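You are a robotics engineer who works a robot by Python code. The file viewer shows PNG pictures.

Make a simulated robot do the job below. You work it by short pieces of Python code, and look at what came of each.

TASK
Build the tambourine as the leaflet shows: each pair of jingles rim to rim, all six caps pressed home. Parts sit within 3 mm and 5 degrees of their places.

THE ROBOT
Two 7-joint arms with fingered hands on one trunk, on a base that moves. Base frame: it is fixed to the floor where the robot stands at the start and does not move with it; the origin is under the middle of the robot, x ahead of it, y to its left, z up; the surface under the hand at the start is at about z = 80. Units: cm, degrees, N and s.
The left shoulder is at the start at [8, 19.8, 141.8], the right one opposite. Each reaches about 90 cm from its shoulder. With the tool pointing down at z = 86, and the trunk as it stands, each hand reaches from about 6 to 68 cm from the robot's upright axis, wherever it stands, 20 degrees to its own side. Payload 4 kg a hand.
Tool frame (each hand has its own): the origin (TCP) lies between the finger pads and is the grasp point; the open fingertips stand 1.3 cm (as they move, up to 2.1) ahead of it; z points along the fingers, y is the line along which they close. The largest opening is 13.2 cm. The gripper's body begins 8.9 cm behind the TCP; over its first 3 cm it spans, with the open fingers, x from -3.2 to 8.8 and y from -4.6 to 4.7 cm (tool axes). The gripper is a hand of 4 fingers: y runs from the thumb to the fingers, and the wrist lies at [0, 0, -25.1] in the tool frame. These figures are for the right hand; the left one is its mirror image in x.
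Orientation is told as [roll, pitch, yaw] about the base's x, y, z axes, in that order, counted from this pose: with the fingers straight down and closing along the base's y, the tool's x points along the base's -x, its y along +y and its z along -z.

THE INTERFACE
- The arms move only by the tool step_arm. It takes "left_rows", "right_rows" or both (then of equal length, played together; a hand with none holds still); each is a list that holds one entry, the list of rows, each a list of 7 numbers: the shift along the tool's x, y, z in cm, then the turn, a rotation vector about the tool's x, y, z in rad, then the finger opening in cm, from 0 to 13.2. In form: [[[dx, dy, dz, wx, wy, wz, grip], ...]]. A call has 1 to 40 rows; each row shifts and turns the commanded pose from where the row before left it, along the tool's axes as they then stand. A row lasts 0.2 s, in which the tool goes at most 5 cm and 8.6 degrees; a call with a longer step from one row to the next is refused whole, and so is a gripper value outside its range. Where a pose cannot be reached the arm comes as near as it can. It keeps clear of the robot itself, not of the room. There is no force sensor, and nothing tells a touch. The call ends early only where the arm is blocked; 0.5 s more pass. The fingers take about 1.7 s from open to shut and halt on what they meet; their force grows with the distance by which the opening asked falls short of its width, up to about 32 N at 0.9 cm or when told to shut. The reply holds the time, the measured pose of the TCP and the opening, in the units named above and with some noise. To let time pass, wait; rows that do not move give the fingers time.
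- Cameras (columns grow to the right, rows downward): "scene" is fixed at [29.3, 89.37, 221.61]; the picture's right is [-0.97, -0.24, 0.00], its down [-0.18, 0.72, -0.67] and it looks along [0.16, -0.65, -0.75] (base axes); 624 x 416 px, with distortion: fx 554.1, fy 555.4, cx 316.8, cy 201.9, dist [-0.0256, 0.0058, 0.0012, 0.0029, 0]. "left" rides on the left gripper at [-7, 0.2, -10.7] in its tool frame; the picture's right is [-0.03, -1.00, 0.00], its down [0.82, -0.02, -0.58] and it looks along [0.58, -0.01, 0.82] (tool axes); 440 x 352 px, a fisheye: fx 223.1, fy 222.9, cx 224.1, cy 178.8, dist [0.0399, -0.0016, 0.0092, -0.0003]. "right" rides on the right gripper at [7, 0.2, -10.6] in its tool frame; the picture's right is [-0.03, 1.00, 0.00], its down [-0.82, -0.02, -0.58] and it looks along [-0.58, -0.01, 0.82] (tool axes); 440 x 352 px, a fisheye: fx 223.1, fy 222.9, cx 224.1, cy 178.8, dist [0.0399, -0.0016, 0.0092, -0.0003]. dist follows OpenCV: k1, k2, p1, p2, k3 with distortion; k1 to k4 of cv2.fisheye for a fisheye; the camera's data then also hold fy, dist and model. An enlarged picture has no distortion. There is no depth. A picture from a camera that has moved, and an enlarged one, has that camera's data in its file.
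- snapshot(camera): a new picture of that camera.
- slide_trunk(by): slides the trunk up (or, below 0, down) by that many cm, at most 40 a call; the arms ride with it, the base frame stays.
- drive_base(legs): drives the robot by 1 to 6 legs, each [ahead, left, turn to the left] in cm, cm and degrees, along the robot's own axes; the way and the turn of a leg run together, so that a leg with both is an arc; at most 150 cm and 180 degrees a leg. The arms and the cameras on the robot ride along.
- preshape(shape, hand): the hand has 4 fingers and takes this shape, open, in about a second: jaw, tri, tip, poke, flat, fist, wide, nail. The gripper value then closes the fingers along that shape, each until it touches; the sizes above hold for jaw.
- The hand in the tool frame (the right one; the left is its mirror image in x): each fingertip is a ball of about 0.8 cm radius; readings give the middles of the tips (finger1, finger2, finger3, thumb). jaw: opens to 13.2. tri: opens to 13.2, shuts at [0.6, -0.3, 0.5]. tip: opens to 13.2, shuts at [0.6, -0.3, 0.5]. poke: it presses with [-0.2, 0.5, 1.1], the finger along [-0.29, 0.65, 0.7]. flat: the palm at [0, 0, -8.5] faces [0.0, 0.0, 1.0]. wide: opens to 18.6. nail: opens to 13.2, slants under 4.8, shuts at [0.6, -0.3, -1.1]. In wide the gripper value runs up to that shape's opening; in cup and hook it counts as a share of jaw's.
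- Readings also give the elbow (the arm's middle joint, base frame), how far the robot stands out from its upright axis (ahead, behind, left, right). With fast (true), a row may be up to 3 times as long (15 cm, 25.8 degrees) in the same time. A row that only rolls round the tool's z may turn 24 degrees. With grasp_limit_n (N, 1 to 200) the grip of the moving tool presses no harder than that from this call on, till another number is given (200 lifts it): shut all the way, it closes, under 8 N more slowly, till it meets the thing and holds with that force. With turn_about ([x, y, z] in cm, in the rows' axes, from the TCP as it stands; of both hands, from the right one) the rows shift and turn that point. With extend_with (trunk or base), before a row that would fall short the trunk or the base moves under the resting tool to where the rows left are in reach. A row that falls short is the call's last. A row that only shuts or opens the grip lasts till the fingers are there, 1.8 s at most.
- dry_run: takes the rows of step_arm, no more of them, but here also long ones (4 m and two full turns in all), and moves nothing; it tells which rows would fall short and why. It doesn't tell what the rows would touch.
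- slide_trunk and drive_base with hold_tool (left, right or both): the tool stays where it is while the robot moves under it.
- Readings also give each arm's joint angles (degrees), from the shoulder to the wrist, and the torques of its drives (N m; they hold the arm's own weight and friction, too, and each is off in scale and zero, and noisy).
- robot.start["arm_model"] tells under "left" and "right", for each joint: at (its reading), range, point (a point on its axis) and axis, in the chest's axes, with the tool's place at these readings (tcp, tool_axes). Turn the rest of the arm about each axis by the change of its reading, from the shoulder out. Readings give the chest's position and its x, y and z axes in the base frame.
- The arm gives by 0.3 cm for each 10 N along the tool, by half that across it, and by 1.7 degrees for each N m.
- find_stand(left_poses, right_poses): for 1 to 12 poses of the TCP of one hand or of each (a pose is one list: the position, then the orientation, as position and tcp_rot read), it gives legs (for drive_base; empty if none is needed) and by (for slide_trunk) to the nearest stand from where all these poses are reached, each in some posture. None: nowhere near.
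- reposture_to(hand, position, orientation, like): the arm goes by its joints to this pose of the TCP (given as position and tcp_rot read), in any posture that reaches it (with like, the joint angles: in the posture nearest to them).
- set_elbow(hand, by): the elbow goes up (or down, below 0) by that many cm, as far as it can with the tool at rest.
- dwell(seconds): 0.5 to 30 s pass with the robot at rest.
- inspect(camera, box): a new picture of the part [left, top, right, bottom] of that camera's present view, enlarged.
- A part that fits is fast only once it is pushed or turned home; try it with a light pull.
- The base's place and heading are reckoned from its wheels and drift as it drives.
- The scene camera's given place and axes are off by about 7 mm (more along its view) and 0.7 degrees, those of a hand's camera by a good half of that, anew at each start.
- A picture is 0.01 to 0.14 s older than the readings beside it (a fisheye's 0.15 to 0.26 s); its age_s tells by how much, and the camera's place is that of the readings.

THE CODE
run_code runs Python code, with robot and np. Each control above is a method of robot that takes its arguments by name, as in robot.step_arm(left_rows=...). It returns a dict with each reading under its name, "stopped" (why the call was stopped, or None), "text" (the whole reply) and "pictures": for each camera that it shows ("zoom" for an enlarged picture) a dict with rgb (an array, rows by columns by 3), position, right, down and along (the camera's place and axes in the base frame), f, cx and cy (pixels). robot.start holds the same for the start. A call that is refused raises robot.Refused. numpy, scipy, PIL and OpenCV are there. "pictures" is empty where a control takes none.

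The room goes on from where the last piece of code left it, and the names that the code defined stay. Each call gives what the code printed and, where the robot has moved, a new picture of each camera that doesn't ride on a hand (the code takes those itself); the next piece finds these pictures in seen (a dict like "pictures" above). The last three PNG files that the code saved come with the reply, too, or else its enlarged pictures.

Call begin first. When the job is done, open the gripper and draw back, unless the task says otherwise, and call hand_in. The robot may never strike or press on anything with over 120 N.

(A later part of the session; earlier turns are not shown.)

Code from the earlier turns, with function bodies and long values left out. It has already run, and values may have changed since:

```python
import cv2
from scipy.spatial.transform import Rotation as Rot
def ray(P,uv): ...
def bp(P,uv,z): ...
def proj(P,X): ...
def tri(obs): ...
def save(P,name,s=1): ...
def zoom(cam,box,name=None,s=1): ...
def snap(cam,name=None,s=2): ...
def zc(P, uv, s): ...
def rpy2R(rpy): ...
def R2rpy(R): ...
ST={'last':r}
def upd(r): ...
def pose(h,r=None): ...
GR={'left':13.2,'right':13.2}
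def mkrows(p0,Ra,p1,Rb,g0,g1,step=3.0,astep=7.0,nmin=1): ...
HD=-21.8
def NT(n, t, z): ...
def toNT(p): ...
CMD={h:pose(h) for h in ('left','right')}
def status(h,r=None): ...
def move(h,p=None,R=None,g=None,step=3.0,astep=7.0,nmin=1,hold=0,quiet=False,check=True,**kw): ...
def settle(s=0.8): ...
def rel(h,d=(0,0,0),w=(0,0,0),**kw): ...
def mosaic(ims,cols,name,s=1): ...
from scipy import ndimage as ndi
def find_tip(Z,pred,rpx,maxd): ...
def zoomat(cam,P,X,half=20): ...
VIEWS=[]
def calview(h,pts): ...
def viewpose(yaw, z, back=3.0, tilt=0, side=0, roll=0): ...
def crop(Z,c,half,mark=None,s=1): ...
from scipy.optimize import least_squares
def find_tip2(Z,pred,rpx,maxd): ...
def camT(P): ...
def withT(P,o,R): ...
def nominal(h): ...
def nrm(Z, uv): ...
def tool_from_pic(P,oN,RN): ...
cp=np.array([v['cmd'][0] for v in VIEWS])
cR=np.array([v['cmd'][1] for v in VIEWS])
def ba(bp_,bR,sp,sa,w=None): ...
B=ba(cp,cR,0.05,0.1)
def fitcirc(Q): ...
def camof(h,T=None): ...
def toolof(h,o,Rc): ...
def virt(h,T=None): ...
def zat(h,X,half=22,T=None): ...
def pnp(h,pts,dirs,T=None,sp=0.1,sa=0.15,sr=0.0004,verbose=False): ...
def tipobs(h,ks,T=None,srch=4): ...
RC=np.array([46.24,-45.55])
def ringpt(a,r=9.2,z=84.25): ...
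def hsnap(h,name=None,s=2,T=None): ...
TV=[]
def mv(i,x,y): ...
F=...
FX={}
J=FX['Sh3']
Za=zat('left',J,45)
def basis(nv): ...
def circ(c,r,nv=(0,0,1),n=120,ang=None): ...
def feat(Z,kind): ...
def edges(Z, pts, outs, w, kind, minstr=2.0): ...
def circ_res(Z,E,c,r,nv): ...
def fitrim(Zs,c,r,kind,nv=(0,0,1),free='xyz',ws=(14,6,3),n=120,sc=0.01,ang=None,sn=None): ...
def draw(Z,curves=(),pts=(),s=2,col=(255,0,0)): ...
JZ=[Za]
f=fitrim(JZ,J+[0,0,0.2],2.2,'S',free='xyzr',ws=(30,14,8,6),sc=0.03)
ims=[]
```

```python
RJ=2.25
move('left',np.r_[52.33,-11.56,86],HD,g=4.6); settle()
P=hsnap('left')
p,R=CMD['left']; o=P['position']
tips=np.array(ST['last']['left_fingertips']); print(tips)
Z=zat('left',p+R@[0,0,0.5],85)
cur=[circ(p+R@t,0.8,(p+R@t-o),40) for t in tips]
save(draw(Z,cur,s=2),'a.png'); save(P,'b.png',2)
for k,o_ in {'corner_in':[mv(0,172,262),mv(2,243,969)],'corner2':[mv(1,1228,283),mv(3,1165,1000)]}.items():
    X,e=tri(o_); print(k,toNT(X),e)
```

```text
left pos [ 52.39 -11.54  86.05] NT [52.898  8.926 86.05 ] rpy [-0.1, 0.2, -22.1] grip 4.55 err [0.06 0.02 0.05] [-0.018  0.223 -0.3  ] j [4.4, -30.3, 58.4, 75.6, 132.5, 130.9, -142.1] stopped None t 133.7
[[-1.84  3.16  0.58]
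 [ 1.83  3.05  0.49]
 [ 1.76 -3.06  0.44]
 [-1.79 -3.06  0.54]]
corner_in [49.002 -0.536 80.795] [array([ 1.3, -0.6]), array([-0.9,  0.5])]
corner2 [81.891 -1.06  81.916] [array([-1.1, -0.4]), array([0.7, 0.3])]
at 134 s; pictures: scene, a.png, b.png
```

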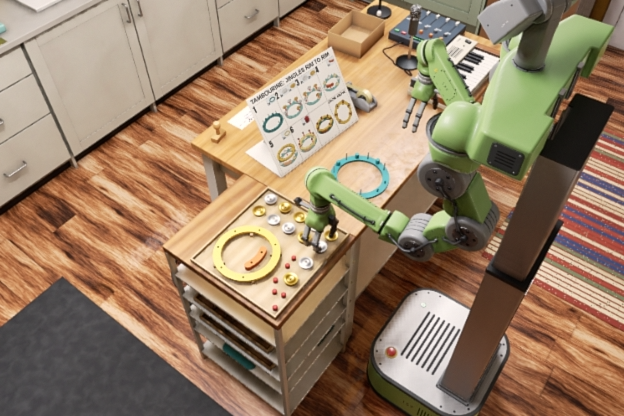

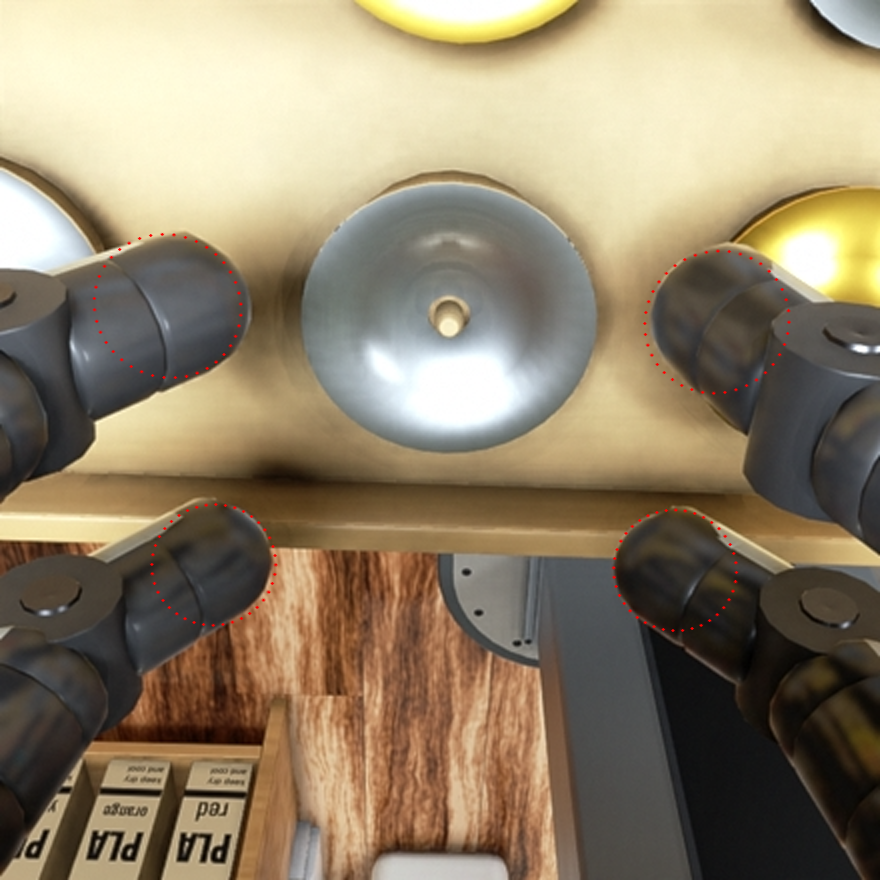

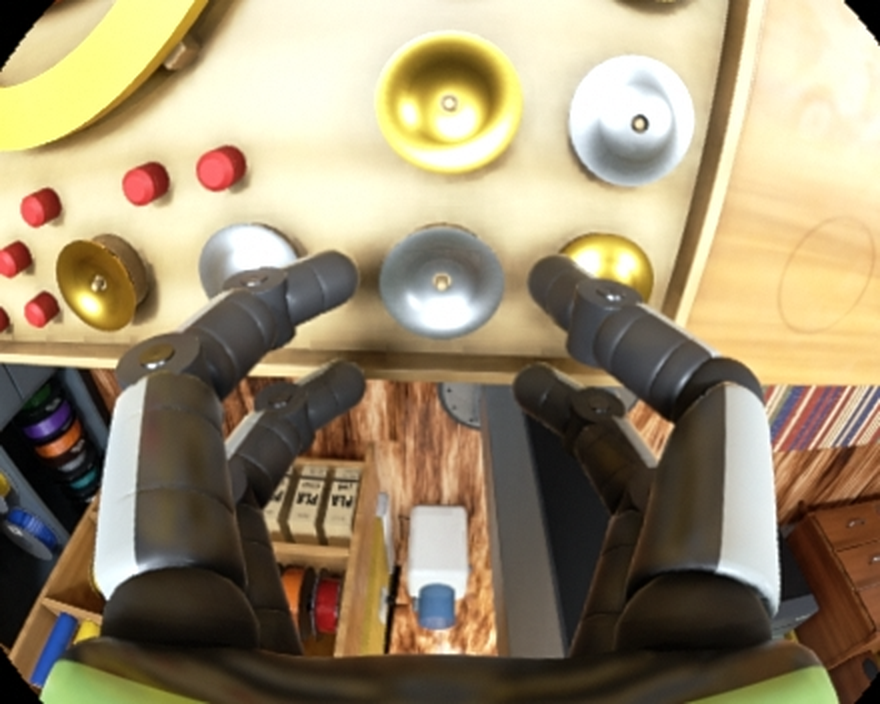

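```python
def seerim(c,kind,half=50,ws=(24,10,4),free='xyz',nv=(0,0,1),h='left',r=RJ):
    Z=zat(h,c,half); f=fitrim(Z,c,r,kind,ws=ws,free=free,nv=nv); f['Z']=Z; return f
def rimim(f,s=1): return draw(f['Z'],[circ(f['c'],f['r'],f['n'],60)],f['E'][0],s)
def intool(c,h='left'): p,R=CMD[h]; return R.T@(np.array(c)-p)
ims=[]
f=seerim([52.33,-11.56,81.97],'S'); print(f['c'],f['inl'],f['rms']); ims.append(rimim(f))
move('left',f['c']+[0,0,2.0],quiet=True,step=1.5); settle(0.6)
f=seerim(f['c'],'S',58); print(f['c'],f['inl'],f['rms'],intool(f['c'])); ims.append(rimim(f))
move('left',f['c']+[0,0,0.45],quiet=True,step=0.8); settle(0.6)
f=seerim(f['c'],'S',62); print(f['c'],f['inl'],f['rms'],intool(f['c'])); ims.append(rimim(f))
mosaic(ims,3,'a.png')
```

```text
[ 52.223 -11.528  81.853] 1.0 0.0036400205453737122
[ 52.237 -11.477  81.952] 0.9583333333333334 0.0048933232108221425 [0.006 0.053 1.9  ]
[ 52.23  -11.476  81.937] 0.9916666666666667 0.006471823920122244 [ 0.007 -0.002  0.465]
at 137 s; pictures: scene, a.png
```

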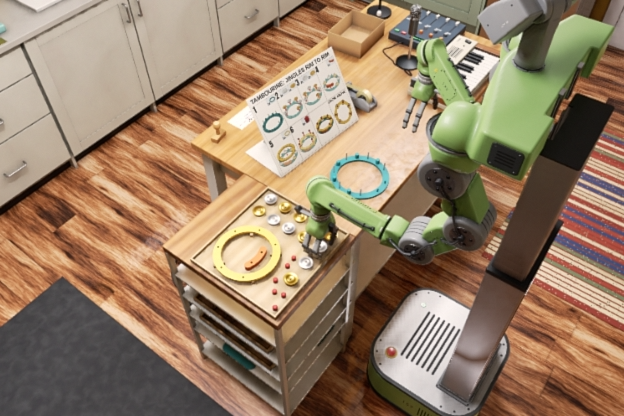

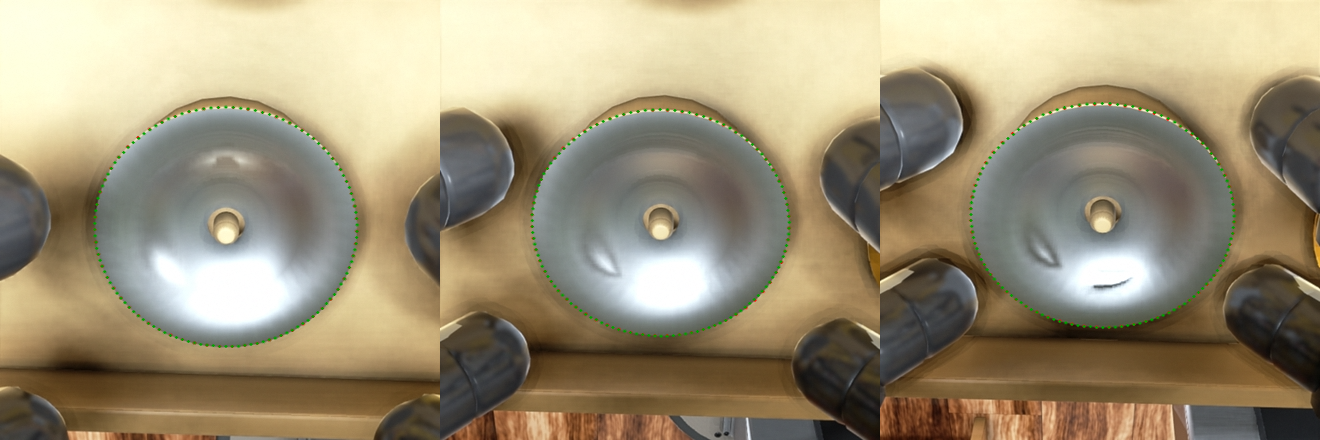

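```python
ims=[]
r=move('left',g=0,hold=2,grasp_limit_n=6); settle(0.6); print(ST['last']['left_fingertips'],ST['last']['left_grip_width'])
f=seerim(f['c'],'S',62,free='xyzab'); print(f['c'],f['n'],f['inl'],f['rms'],intool(f['c'])); ims.append(rimim(f,1.5))
rel('left',(0,0,1.5),step=0.5); settle(0.6)
f=seerim(f['c']+[0,0,1.5],'S',62,free='xyzab'); print(f['c'],f['n'],f['inl'],f['rms'],intool(f['c'])); ims.append(rimim(f,1.5))
mosaic(ims,2,'a.png'); print(ST['last']['left_fingertips'],ST['last']['left_grip_width'])
```

```text
left pos [ 52.34 -11.47  82.43] NT [52.826  8.972 82.43 ] rpy [0.0, 0.1, -22.0] grip 2.02 err [0.103 0.007 0.028] [ 0.037  0.093 -0.2  ] j [4.4, -27.9, 52.0, 75.0, 137.3, 123.0, -137.0] stopped None t 139.0
[[-1.83, 1.41, 0.43], [1.74, 1.28, 0.26], [1.8, -1.3, 0.37], [-1.93, -1.51, 0.45]] 1.82
[ 53.056 -11.662  83.963] [-0.223 -0.189  0.956] 0.3416666666666667 0.014568571582585399 [-0.829  0.133 -1.56 ]
left pos [ 52.26 -11.46  83.85] NT [52.748  8.951 83.85 ] rpy [0.0, 0.1, -22.0] grip 1.21 err [ 0.023  0.017 -0.052] [ 0.037  0.093 -0.2  ] j [4.3, -29.0, 54.4, 75.6, 135.5, 126.1, -138.9] stopped None t 140.7
[ 53.279 -11.686  85.444] [0.039 0.181 0.983] 0.2 0.01507270070260791 [-1.045  0.193 -1.541]
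[[-1.72, 0.63, 0.24], [1.78, 0.91, 0.35], [1.81, -0.73, 0.3], [-1.91, -1.06, 0.33]] 0.8
at 141 s; pictures: scene, a.png
```

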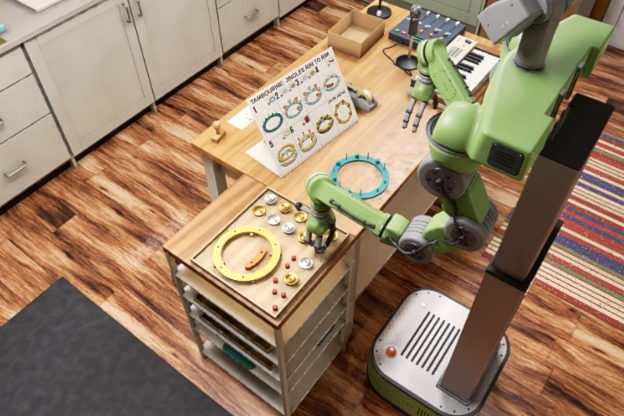

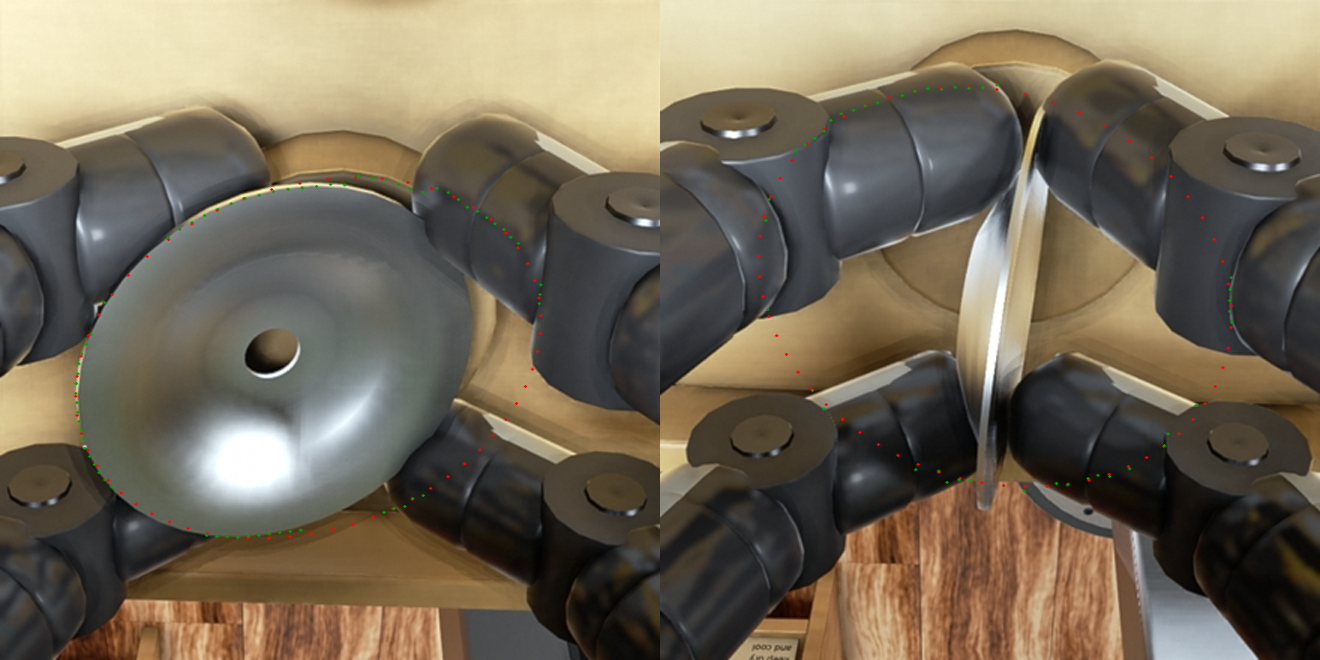

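```python
p,R=CMD['left']
Z=zat('left',p+R@[0,0,0],70); save(Z,'a.png',2)
Zs=zoom('scene',[295,222,345,262],'b.png',1.5)
rr=robot.snapshot(camera='left'); print(rr['text'],rr['taken'])
```

```text
taken
at 141 s; pictures: a.png, b.png
```

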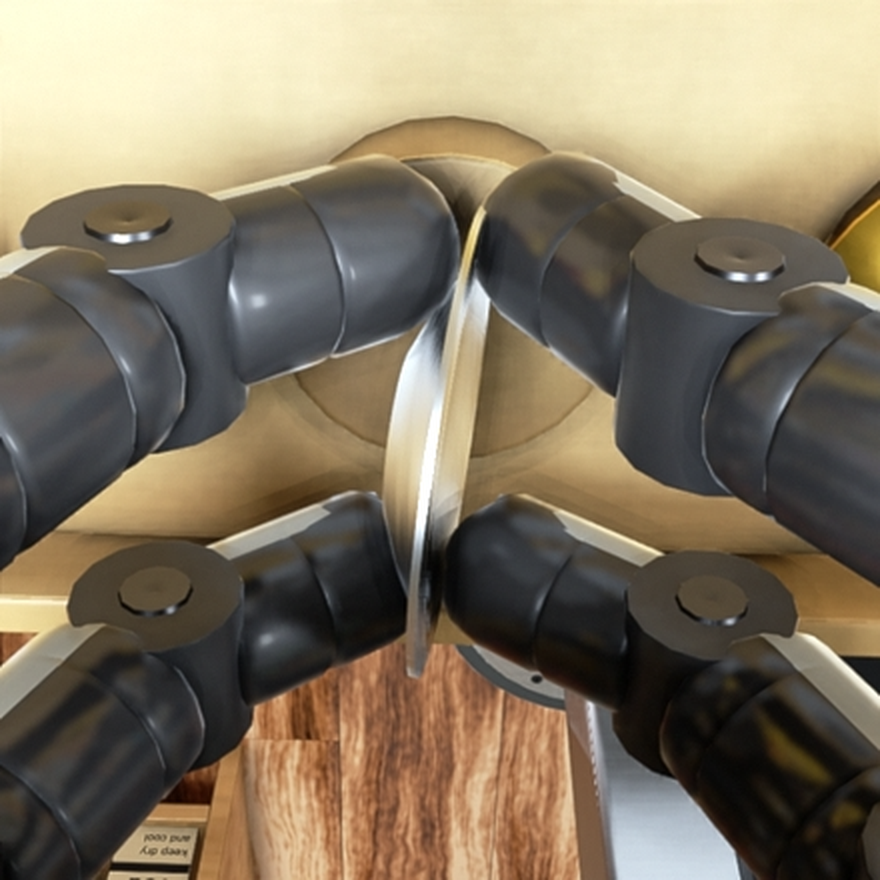

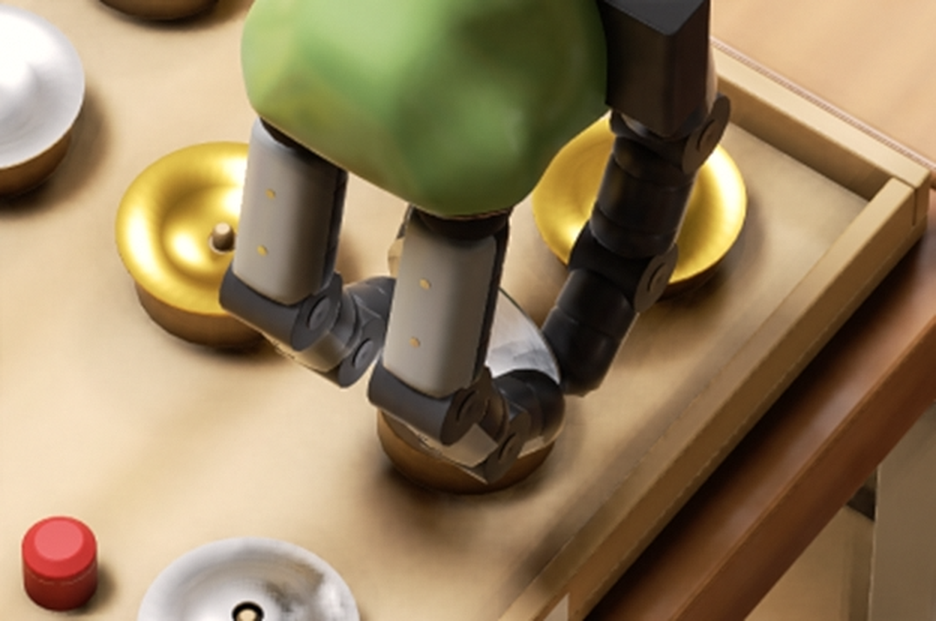

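```python
def tipsof(h): return np.array(ST['last'][h+'_fingertips'])
def grip(h,g,n=1,**kw):
    r=upd(robot.step_arm(**{h+'_rows':[[[0,0,0,0,0,0,float(x)] for x in (np.atleast_1d(g).tolist()*n if np.ndim(g)==0 else g)]]},**kw)); GR[h]=float(np.atleast_1d(g)[-1]); return r
for g in (5,4,3,2.6,2,1,3,4,3.6,3.2):
    t0=ST['last']['time_s']; r=grip('right',g); a=tipsof('right'); w=r['right_grip_width']; t1=r['time_s']
    r=upd(robot.dwell(seconds=0.5)); b=tipsof('right')
    print(g,round(t1-t0,1),w,a[:,1],a[:,2].mean().round(2),'|',r['right_grip_width'],b[:,1],b[:,2].mean().round(2))
print(tipsof('left'),r['left_grip_width'])
```

```text
5 2.8 5.12 [ 3.34  3.32 -3.23 -3.33] 0.54 | 5.12 [ 3.34  3.32 -3.23 -3.33] 0.54
4 0.9 3.74 [ 2.47  2.5  -2.57 -2.69] 0.5 | 3.91 [ 2.81  2.82 -2.83 -2.79] 0.48
3 0.9 2.76 [ 2.25  2.25 -2.2  -2.24] 0.51 | 3.07 [ 2.3   2.26 -2.2  -2.34] 0.49
2.6 0.7 2.34 [ 1.71  1.74 -1.74 -1.95] 0.43 | 2.52 [ 1.93  2.08 -2.13 -2.11] 0.51
2 0.9 1.84 [ 1.68  1.72 -1.67 -1.81] 0.54 | 1.92 [ 1.78  1.86 -1.74 -1.84] 0.52
1 1.1 0.98 [ 1.15  1.1  -1.12 -1.18] 0.48 | 1.05 [ 1.2   1.26 -1.35 -1.3 ] 0.49
3 0.7 2.99 [ 2.29  2.24 -2.34 -2.28] 0.48 | 3.02 [ 2.29  2.24 -2.34 -2.28] 0.48
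4 0.6 3.95 [ 2.85  2.72 -2.77 -2.8 ] 0.52 | 3.97 [ 2.85  2.72 -2.77 -2.8 ] 0.52
3.6 0.7 3.59 [ 2.6   2.61 -2.54 -2.63] 0.49 | 3.51 [ 2.58  2.61 -2.54 -2.64] 0.54
3.2 0.6 3.06 [ 2.27  2.3  -2.28 -2.3 ] 0.48 | 3.14 [ 2.36  2.3  -2.37 -2.38] 0.5
[[-1.72  0.63  0.24]
 [ 1.89  0.72  0.29]
 [ 1.72 -0.63  0.37]
 [-1.86 -0.85  0.42]] 0.68
at 156 s; pictures: scene
```

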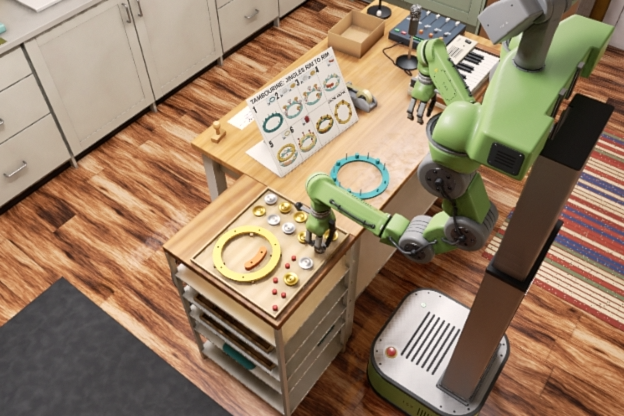

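```python
p,R=CMD['left']
Z=zat('left',p+R@[0,0,0],70); save(Z,'a.png',1.5)
ims=[]
for sh in ('tri','tip','nail'):
    r=upd(robot.preshape(shape=sh,hand='right'))
    for g in (6,4.4):
        grip('right',g); r=upd(robot.dwell(seconds=0.5)); print(sh,g,r['right_grip_width'],r['right_fingertips']); ims.append(snap('right'))
mosaic([ims[i] for i in (0,2,4,1,3,5)],3,'b.png',1.1)
print(tipsof('left'),r['left_grip_width'])
```

```text
tri 6 5.99 [[1.76, 3.73, 0.53], [-1.78, 3.79, 0.56], [-1.78, -3.74, 0.47], [1.78, -3.83, 0.54]]
tri 4.4 4.29 [[1.86, 2.9, 0.66], [-1.72, 2.93, 0.47], [-1.78, -3.0, 0.46], [1.74, -2.98, 0.47]]
tip 6 6.01 [[1.81, 3.76, 0.55], [-1.77, 3.72, 0.47], [-1.79, -3.86, 0.51], [1.82, -3.86, 0.5]]
tip 4.4 4.22 [[1.8, 3.03, 0.49], [-1.76, 2.88, 0.43], [-1.83, -2.96, 0.46], [1.82, -3.01, 0.45]]
nail 6 5.94 [[1.83, 3.78, -0.24], [-1.79, 3.78, -0.31], [-1.83, -3.8, -0.34], [1.76, -3.76, -0.28]]
nail 4.4 4.32 [[1.85, 3.0, -1.11], [-1.77, 2.98, -1.14], [-1.82, -2.96, -1.1], [1.86, -3.02, -1.03]]
[[-1.72  0.63  0.24]
 [ 1.79  0.72  0.29]
 [ 1.73 -0.74  0.39]
 [-1.86 -0.85  0.42]] 0.7
at 172 s; pictures: scene, a.png, b.png
```

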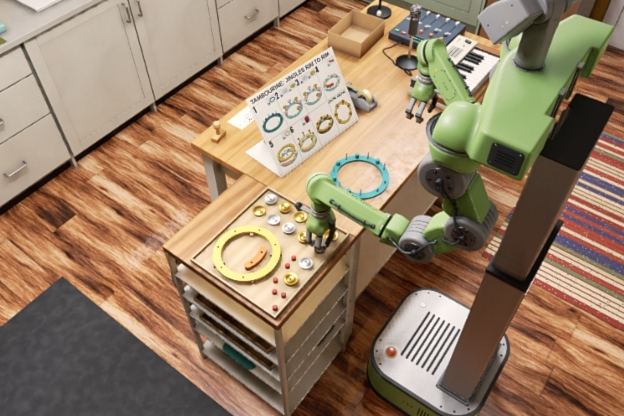

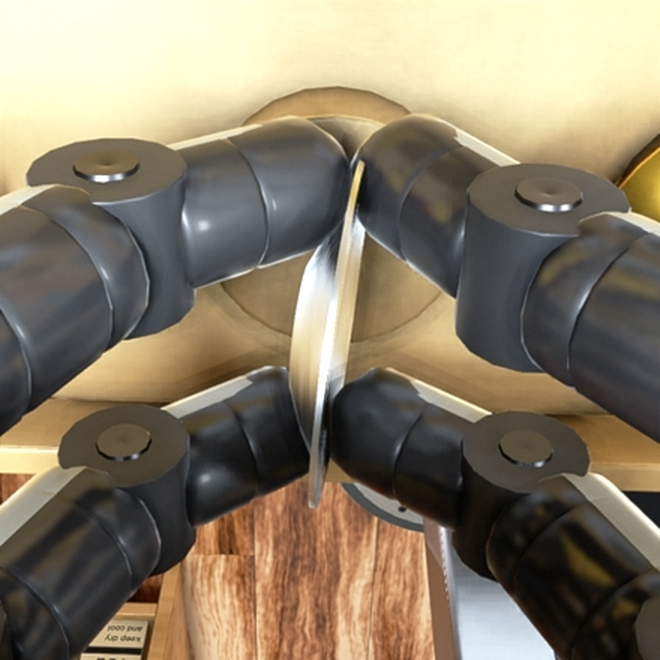

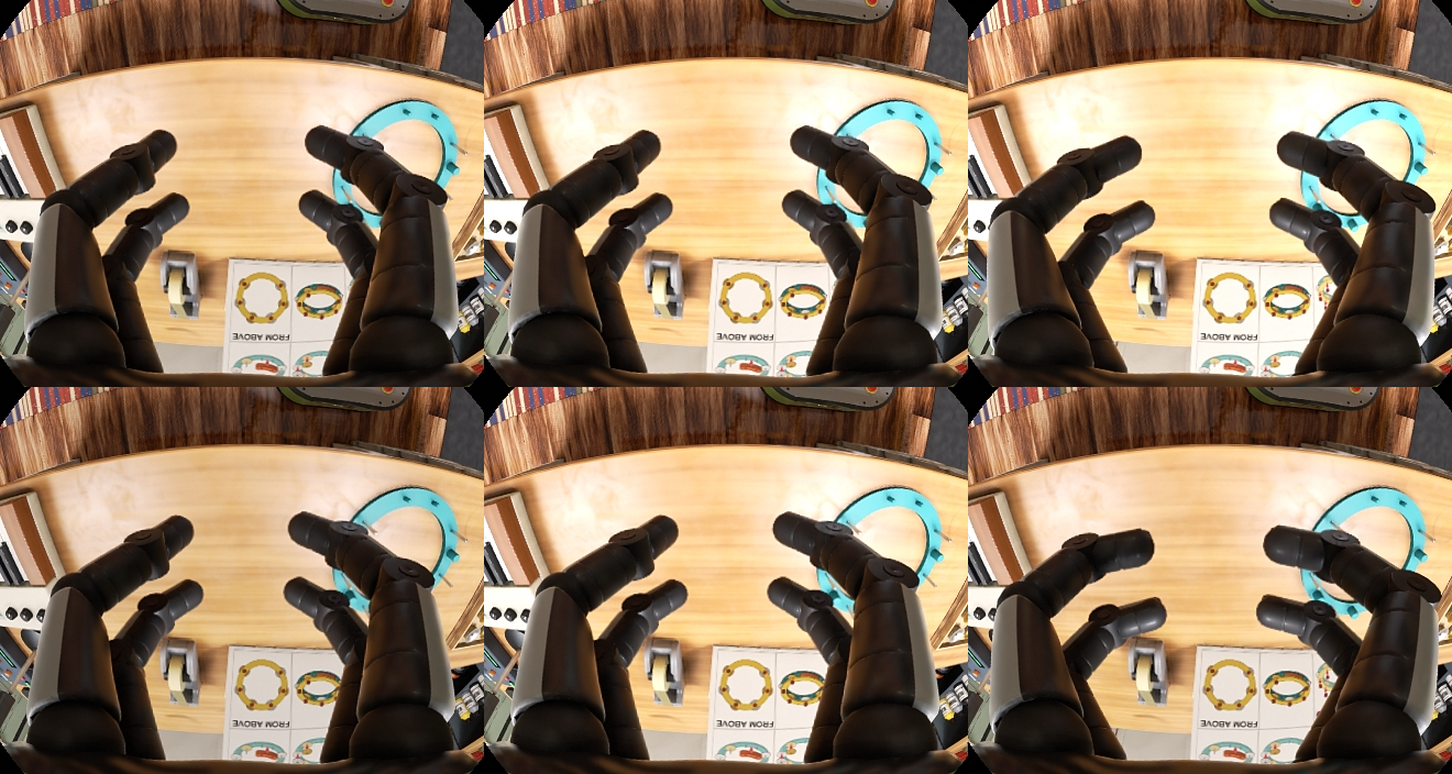

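```python
def edge_on(Z,a,b):
    d=ray(Z,[a,b]); m=d.sum(0); m/=np.linalg.norm(m); ha=np.arccos(d[0]@d[1])/2
    return Z['position']+m*RJ/np.sin(ha)
print('centre in tool',intool(edge_on(Z,zc(Z,(360,160),1.5),zc(Z,(315,508),1.5))))
rel('left',(0,0,3),step=1.0,quiet=True)
move('left',NT(65,-8,85.5),HD+90,step=1.5,astep=7); settle(0.5)
p,R=CMD['left']
Z=zat('left',p+R@[0,0,0],70); save(Z,'a.png',1.5)
print(tipsof('left'),ST['last']['left_grip_width'])
Zs=zoom('scene',[290,175,340,215],'b.png',1.5)
```

```text
centre in tool [ 0.226 -0.056  0.332]
left pos [ 57.27 -31.75  85.55] NT [64.994 -7.984 85.55 ] rpy [0.0, 0.1, 67.8] grip 0.63 err [-0.     0.017  0.05 ] [-0.093  0.037 -0.4  ] j [-17.8, 10.4, 29.0, 62.7, 134.6, 127.6, -28.0] stopped None t 177.0
[[-1.72  0.63  0.24]
 [ 1.79  0.72  0.29]
 [ 1.76 -0.58  0.45]
 [-1.86 -0.85  0.42]] 0.65
at 177 s; pictures: scene, a.png, b.png
```

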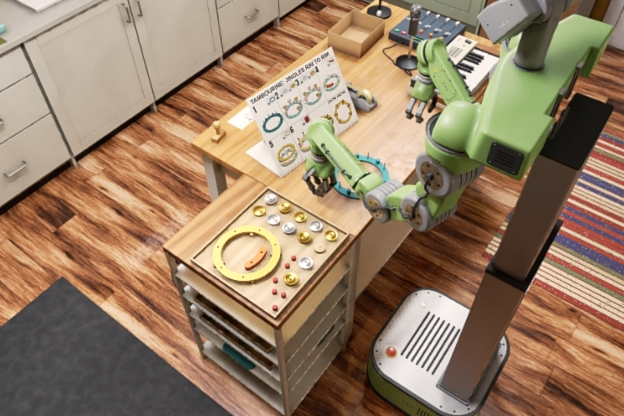

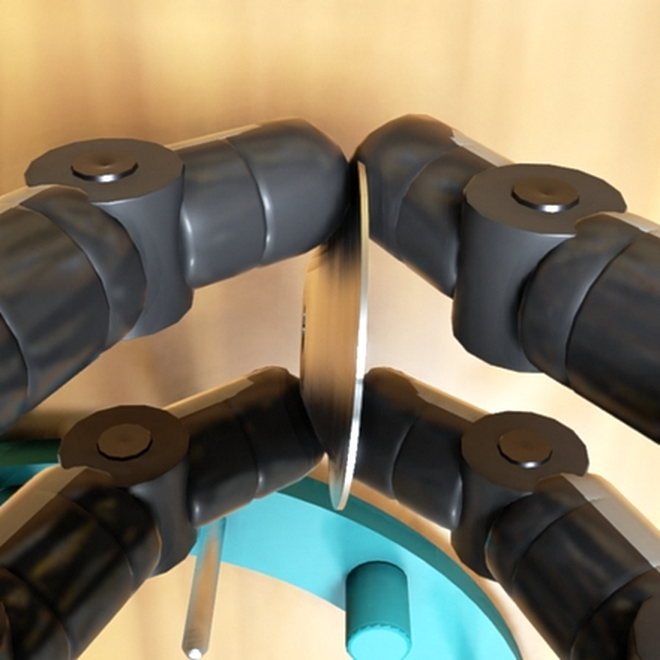

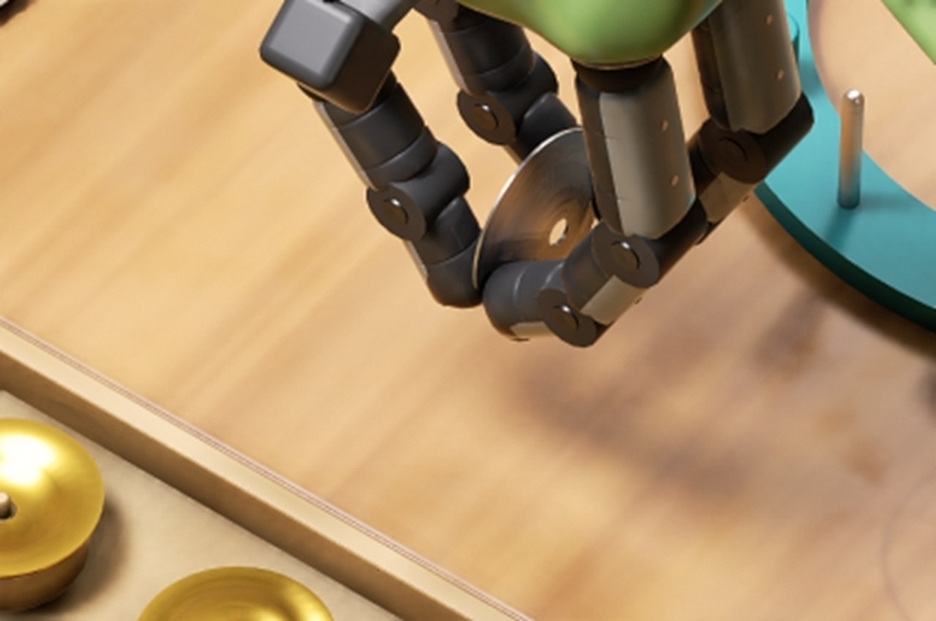

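```python
Rv=rpy2R([0,0,HD+90])
def Rtilt(R,ax,a): return R@Rot.from_euler(ax,a,degrees=True).as_matrix()
move('left',NT(66,-8,83.6),Rtilt(Rv,'x',30),step=1.0,astep=6)
move('left',NT(66,-8,82.25),step=0.4); settle(0.5)
p,R=CMD['left']
Z=zat('left',p+R@[0,0,0],70); save(Z,'a.png',1.5)
print(tipsof('left'),ST['last']['left_grip_width'])
Zs=zoom('scene',[290,180,340,220],'b.png',1.5)
```

```text
left pos [ 58.17 -32.05  83.63] NT [65.94  -7.925 83.63 ] rpy [-30.1, -0.1, 68.3] grip 0.64 err [-0.027  0.092  0.03 ] [ 0.056 -0.13   0.1  ] j [-23.3, -7.0, 22.1, 86.0, 142.3, 87.3, -1.3] stopped None t 178.9
left pos [ 58.26 -32.01  82.28] NT [66.009 -7.855 82.28 ] rpy [-30.1, -0.1, 68.3] grip 0.65 err [0.063 0.132 0.03 ] [ 0.056 -0.13   0.1  ] j [-23.3, -6.5, 20.7, 84.7, 143.3, 84.5, 0.2] stopped None t 180.2
[[-1.72  0.63  0.24]
 [ 1.79  0.72  0.29]
 [ 1.82 -0.61  0.32]
 [-1.86 -0.85  0.42]] 0.65
at 181 s; pictures: scene, a.png, b.png
```

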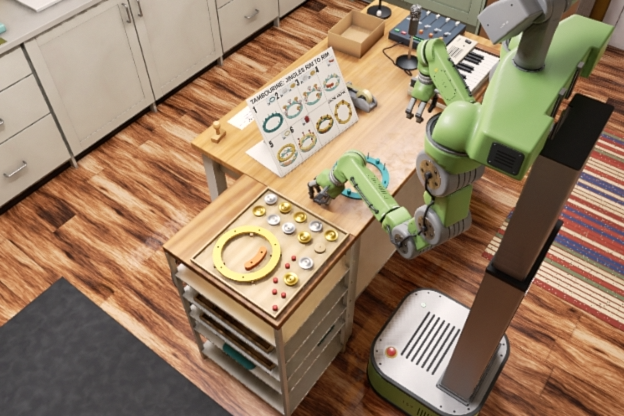

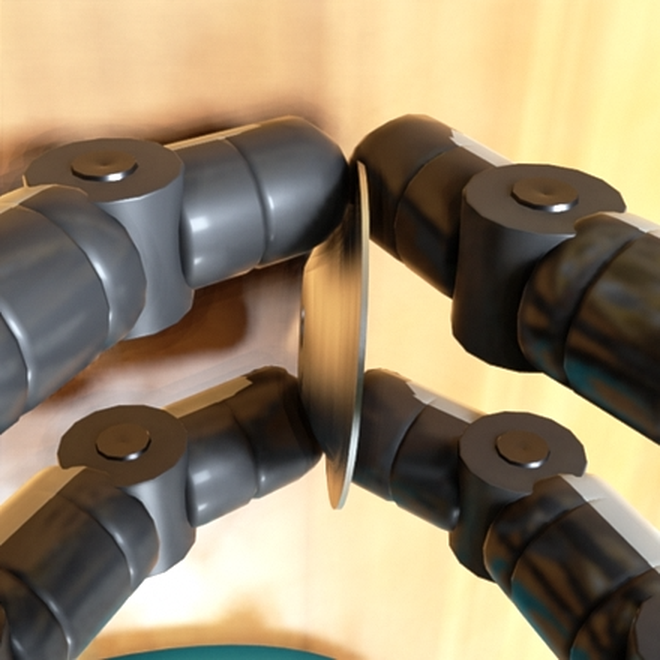

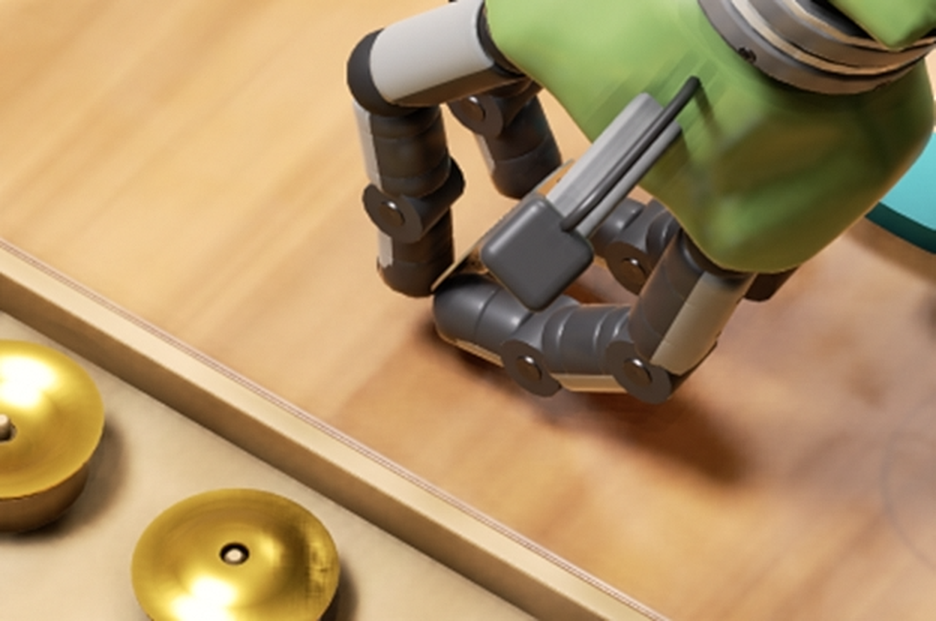

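```python
grip('left',1.5); settle(0.6)
p,R=CMD['left']
Z=zat('left',p+R@[0,0,0],70); save(Z,'a.png',1.5)
print(tipsof('left'),ST['last']['left_grip_width'])
Zs=zoom('scene',[290,180,340,220],'b.png',1.5)
```

```text
[[-1.84  1.54  0.48]
 [ 1.81  1.58  0.49]
 [ 1.76 -1.54  0.6 ]
 [-1.87 -1.5   0.51]] 1.58
at 183 s; pictures: scene, a.png, b.png
```

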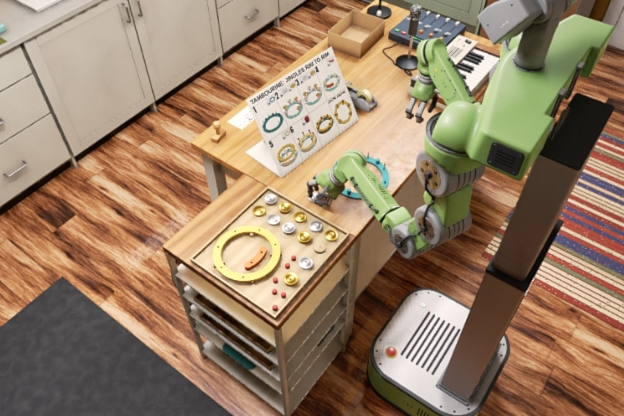

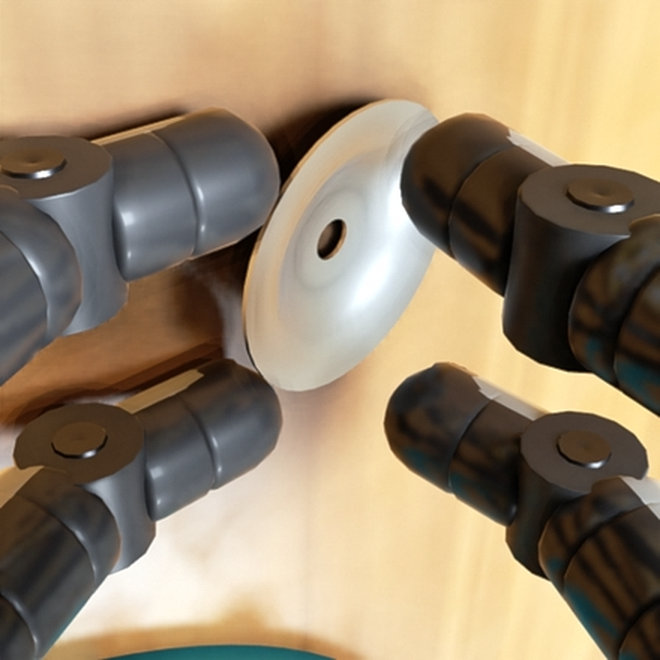

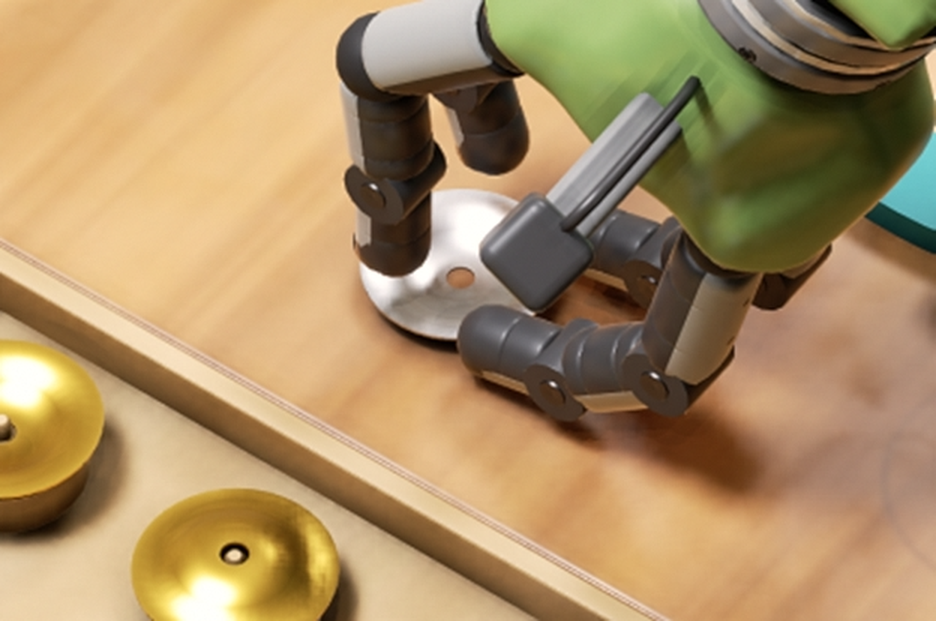

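```python
rel('left',(0,0,3),step=1.0,quiet=True)
move('left',NT(67,-8,85),Rv,g=4.6,step=1.5); settle(0.6)
f=seerim(NT(67,-8,80.55),'S',60,ws=(60,30,10,4)); print(f['c'],toNT(f['c']),f['inl'],f['rms'])
f=seerim(f['c'],'S',50,free='xyzab'); print(f['c'],f['n'],f['inl'],f['rms']); save(rimim(f,2),'a.png')
```

```text
left pos [ 59.12 -32.48  84.97] NT [66.982 -7.968 84.97 ] rpy [0.0, 0.0, 68.3] grip 4.63 err [-0.004  0.036 -0.03 ] [0.  0.  0.1] j [-17.0, 15.7, 25.8, 58.2, 136.9, 123.7, -25.9] stopped None t 185.4
[ 59.23  -32.575  80.232] [67.12  -8.015 80.232] 1.0 0.00022380420921064292
[ 59.227 -32.58   80.228] [-0.004 -0.     1.   ] 1.0 0.0002497119349693655
at 186 s; pictures: scene, a.png
```

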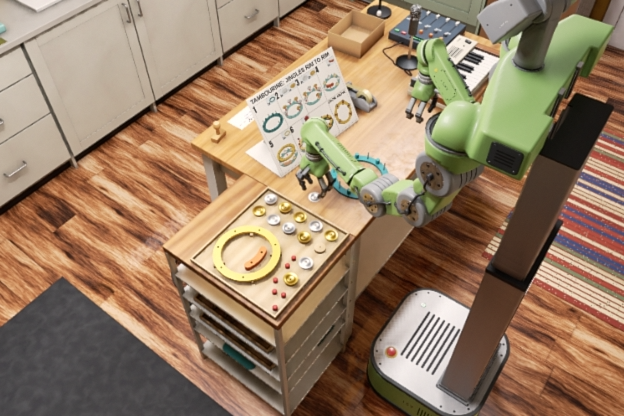

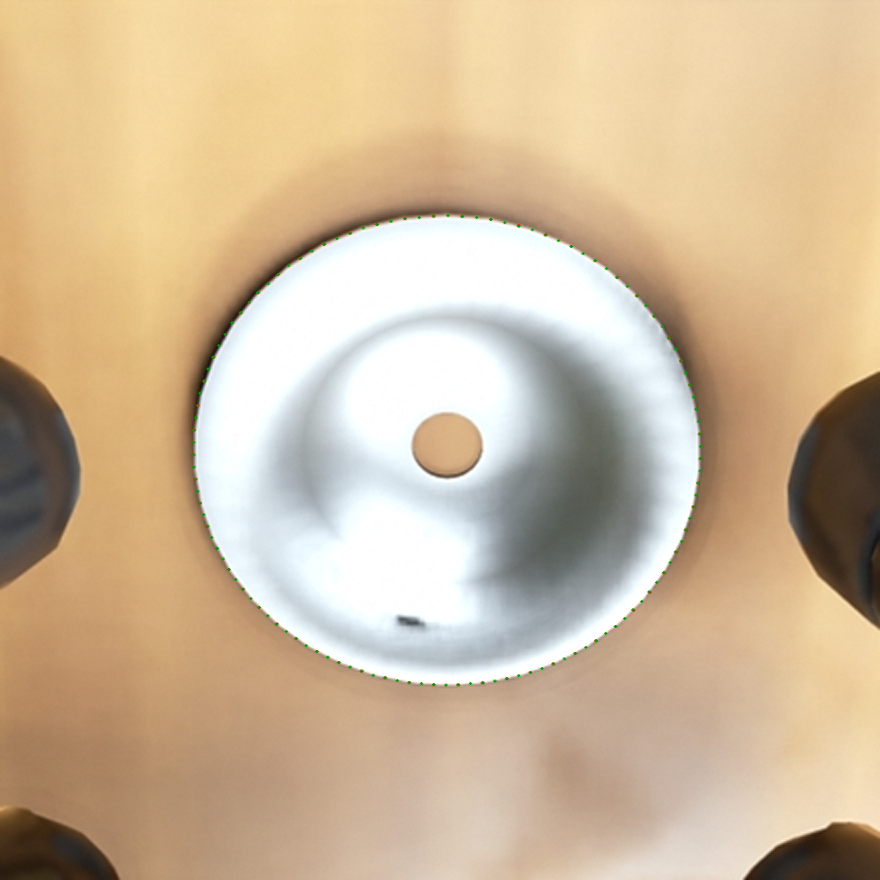

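```python
Z=f['Z']; JB=f['c'].copy()
g=fitrim(Z,JB+[0,0,-0.45],0.32,'G',free='zr',ws=(8,4,3),n=60); print('hole',g['c']-JB,g['r'],g['inl'],g['rms'])
# ring edges from calibration raw views with BA poses
VP=[]
for i,v in enumerate(VIEWS):
    d=B[3][i]; T=(cp[i]+d[:3],Rot.from_rotvec(d[3:]).as_matrix()@cR[i]); VP.append(withT(v['P'],T[0]+T[1]@B[0],T[1]@B[1]))
# outer top edge: far side only ; inner top edge: near side only
def ringedge(r0,z0,sign,side):
    Es=[]
    for P in VP:
        c=np.r_[RC,z0]; pts=circ(c,r0,n=180); outs=circ(c,r0+sign*0.2,n=180)
        E,st,good=edges(P,pts,outs,3,'T',8)
        vis=(((outs-pts)[:,:2]*(P['position']-pts)[:,:2]).sum(1)*side>0.2*2)[good]
        Es.append(E[vis])
    def res(x): return np.concatenate([circ_res(P,E,np.r_[x[:2],x[2]],x[3],(0,0,1)) for P,E in zip(VP,Es) if len(E)])
    s=least_squares(res,np.r_[RC,z0,r0],loss='cauchy',f_scale=0.03); print(s.x,np.median(np.abs(s.fun)),len(s.fun)); return s.x
print('outer top'); ringedge(10.6,80.7,1,-1)
print('inner top'); ringedge(7.9,80.7,-1,-1)
print('inner bottom'); ringedge(7.9,79.9,-1,1)
print('outer bottom'); ringedge(10.6,79.9,1,1)
```

```text
hole [ 0.     0.    -0.496] 0.3142282655598409 1.0 0.0001914981092397683
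outer top
[ 46.204 -45.525  80.592  10.491] 0.029337840329279885 2839
inner top
Traceback (most recent call last):
  File "code37", line 19, in <module>
    print('inner top'); ringedge(7.9,80.7,-1,-1)
                        ~~~~~~~~^^^^^^^^^^^^^^^^
  File "code37", line 17, in ringedge
    s=least_squares(res,np.r_[RC,z0,r0],loss='cauchy',f_scale=0.03); print(s.x,np.median(np.abs(s.fun)),len(s.fun)); return s.x
  File "code37", line 16, in res
    def res(x): return np.concatenate([circ_res(P,E,np.r_[x[:2],x[2]],x[3],(0,0,1)) for P,E in zip(VP,Es) if len(E)])
                       ~~~~~~~~~~~~~~^^^^^^^^^^^^^^^^^^^^^^^^^^^^^^^^^^^^^^^^^^^^^^^^^^^^^^^^^^^^^^^^^^^^^^^^^^^^^^^^
ValueError: need at least one array to concatenate
at 186 s; pictures: none, as the robot has not moved
```

```python
print('inner bottom'); ringedge(7.9,79.8,-1,1)
i=17;P=VP[i]
save(draw(P,[circ(np.r_[RC,80.6],10.5),circ(np.r_[RC,80.6],7.9),circ(np.r_[RC,79.8],7.9)],s=3),'a.png')
```

```text
inner bottom
[ 46.23  -45.538  80.      8.032] 0.02181573143115223 2494
at 186 s; pictures: a.png
```

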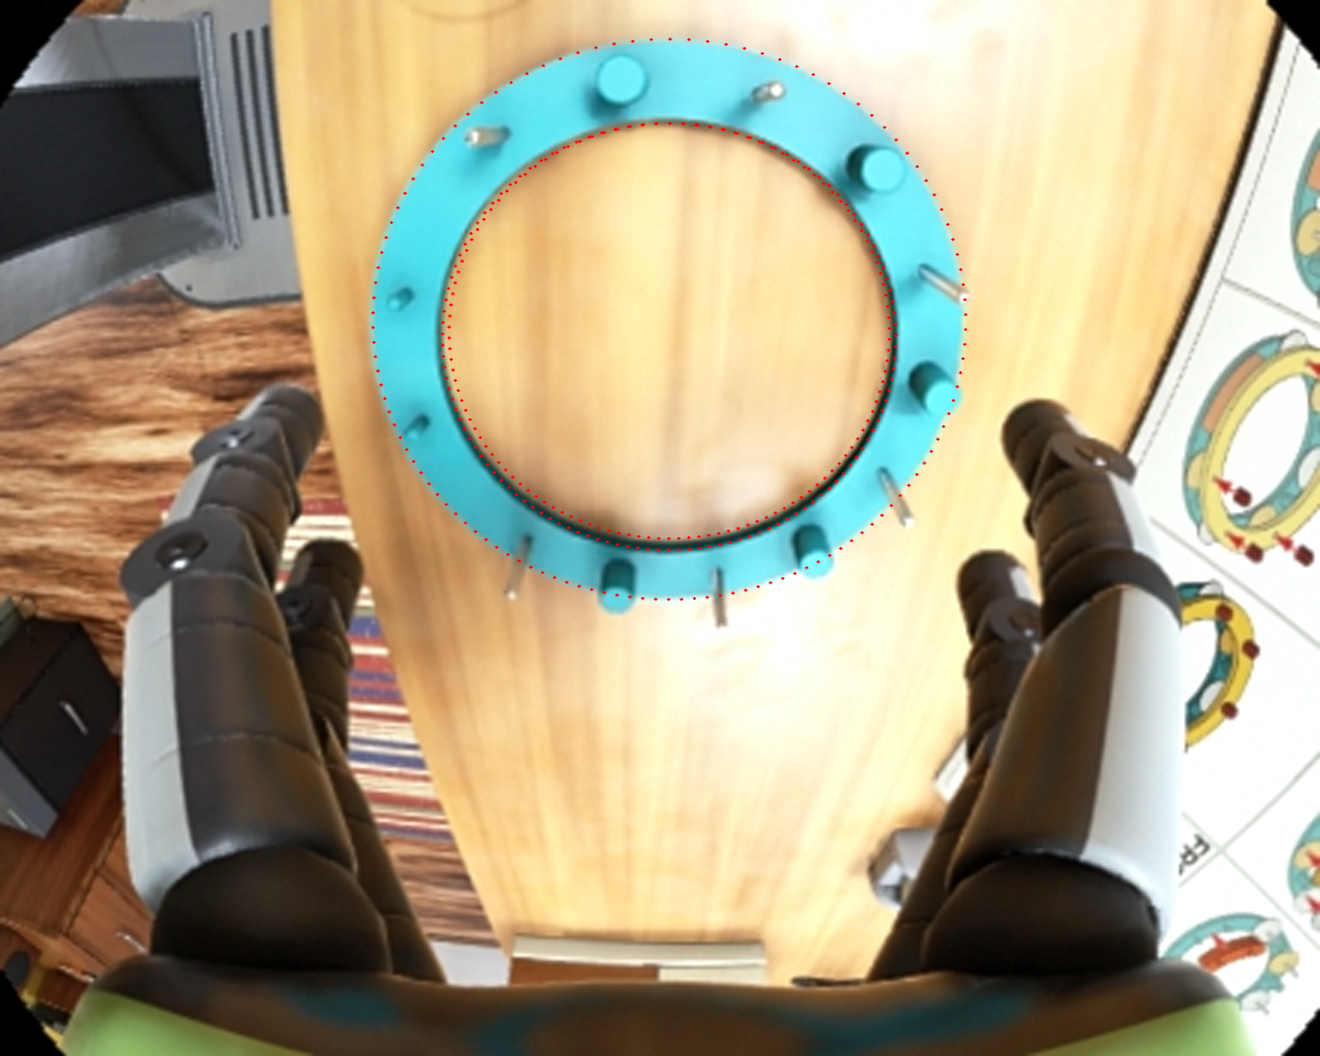

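```python
MV=[]
for yaw,z in [(HD+90,83),(HD+90,93),(HD+180,90),(HD+180,83.5),(HD+250,83.5),(HD+10,83.5),(HD+10,91)]:
    if abs(yaw-R2rpy(CMD['left'][1])[2]%360)>170 and yaw<HD+20 and z<90: move('left',None,HD+130,quiet=True)
    move('left',np.r_[JB[:2]-[0.05,0.1],z],yaw,quiet=True); settle(0.8)
    f=seerim(JB+[0,0,0.3],'S',55,r=2.2,ws=(30,12,4)); MV.append(f); print(yaw,z,f['c'],f['inl'],f['rms'],pose('left')[0]-CMD['left'][0])
def res(x):
    return np.concatenate([f['Z']['position']+(f['c']-f['Z']['position'])*x[3]/2.2-x[:3] for f in MV])
s=least_squares(res,np.r_[JB,2.2]); print(s.x,s.fun.reshape(-1,3))
```

```text
68.2 83 [ 59.171 -32.492  80.55 ] 1.0 0.0019681181132658043 [0.163 0.13  0.02 ]
68.2 93 [ 59.358 -32.464  80.514] 1.0 0.0002502421226282525 [-0.077  0.03   0.13 ]
158.2 90 [ 59.235 -32.408  80.669] 0.925 0.00013535067893588604 [-0.067 -0.01   0.07 ]
158.2 83.5 [ 59.196 -32.404  80.382] 0.9916666666666667 0.003951762587300012 [-0.027 -0.06   0.26 ]
228.2 83.5 [ 59.266 -32.509  80.568] 0.9833333333333333 0.004112051647001014 [-0.017  0.04   0.1  ]
-11.8 83.5 [ 59.396 -32.494  80.467] 1.0 0.004059734069669085 [-0.117  0.03   0.06 ]
-11.8 91 [ 59.328 -32.476  80.501] 1.0 0.00044798926008349227 [ 0.003  0.12  -0.05 ]
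[ 59.278 -32.472  80.408   2.215] [[-0.125 -0.063  0.055]
 [ 0.063 -0.035 -0.05 ]
 [ 0.002  0.048  0.126]
 [-0.037  0.052 -0.118]
 [ 0.02  -0.001  0.069]
 [ 0.072 -0.011 -0.033]
 [ 0.005  0.008 -0.05 ]]
at 209 s; pictures: scene, 531_zoom.png, 537_zoom.png, 541_zoom.png
```

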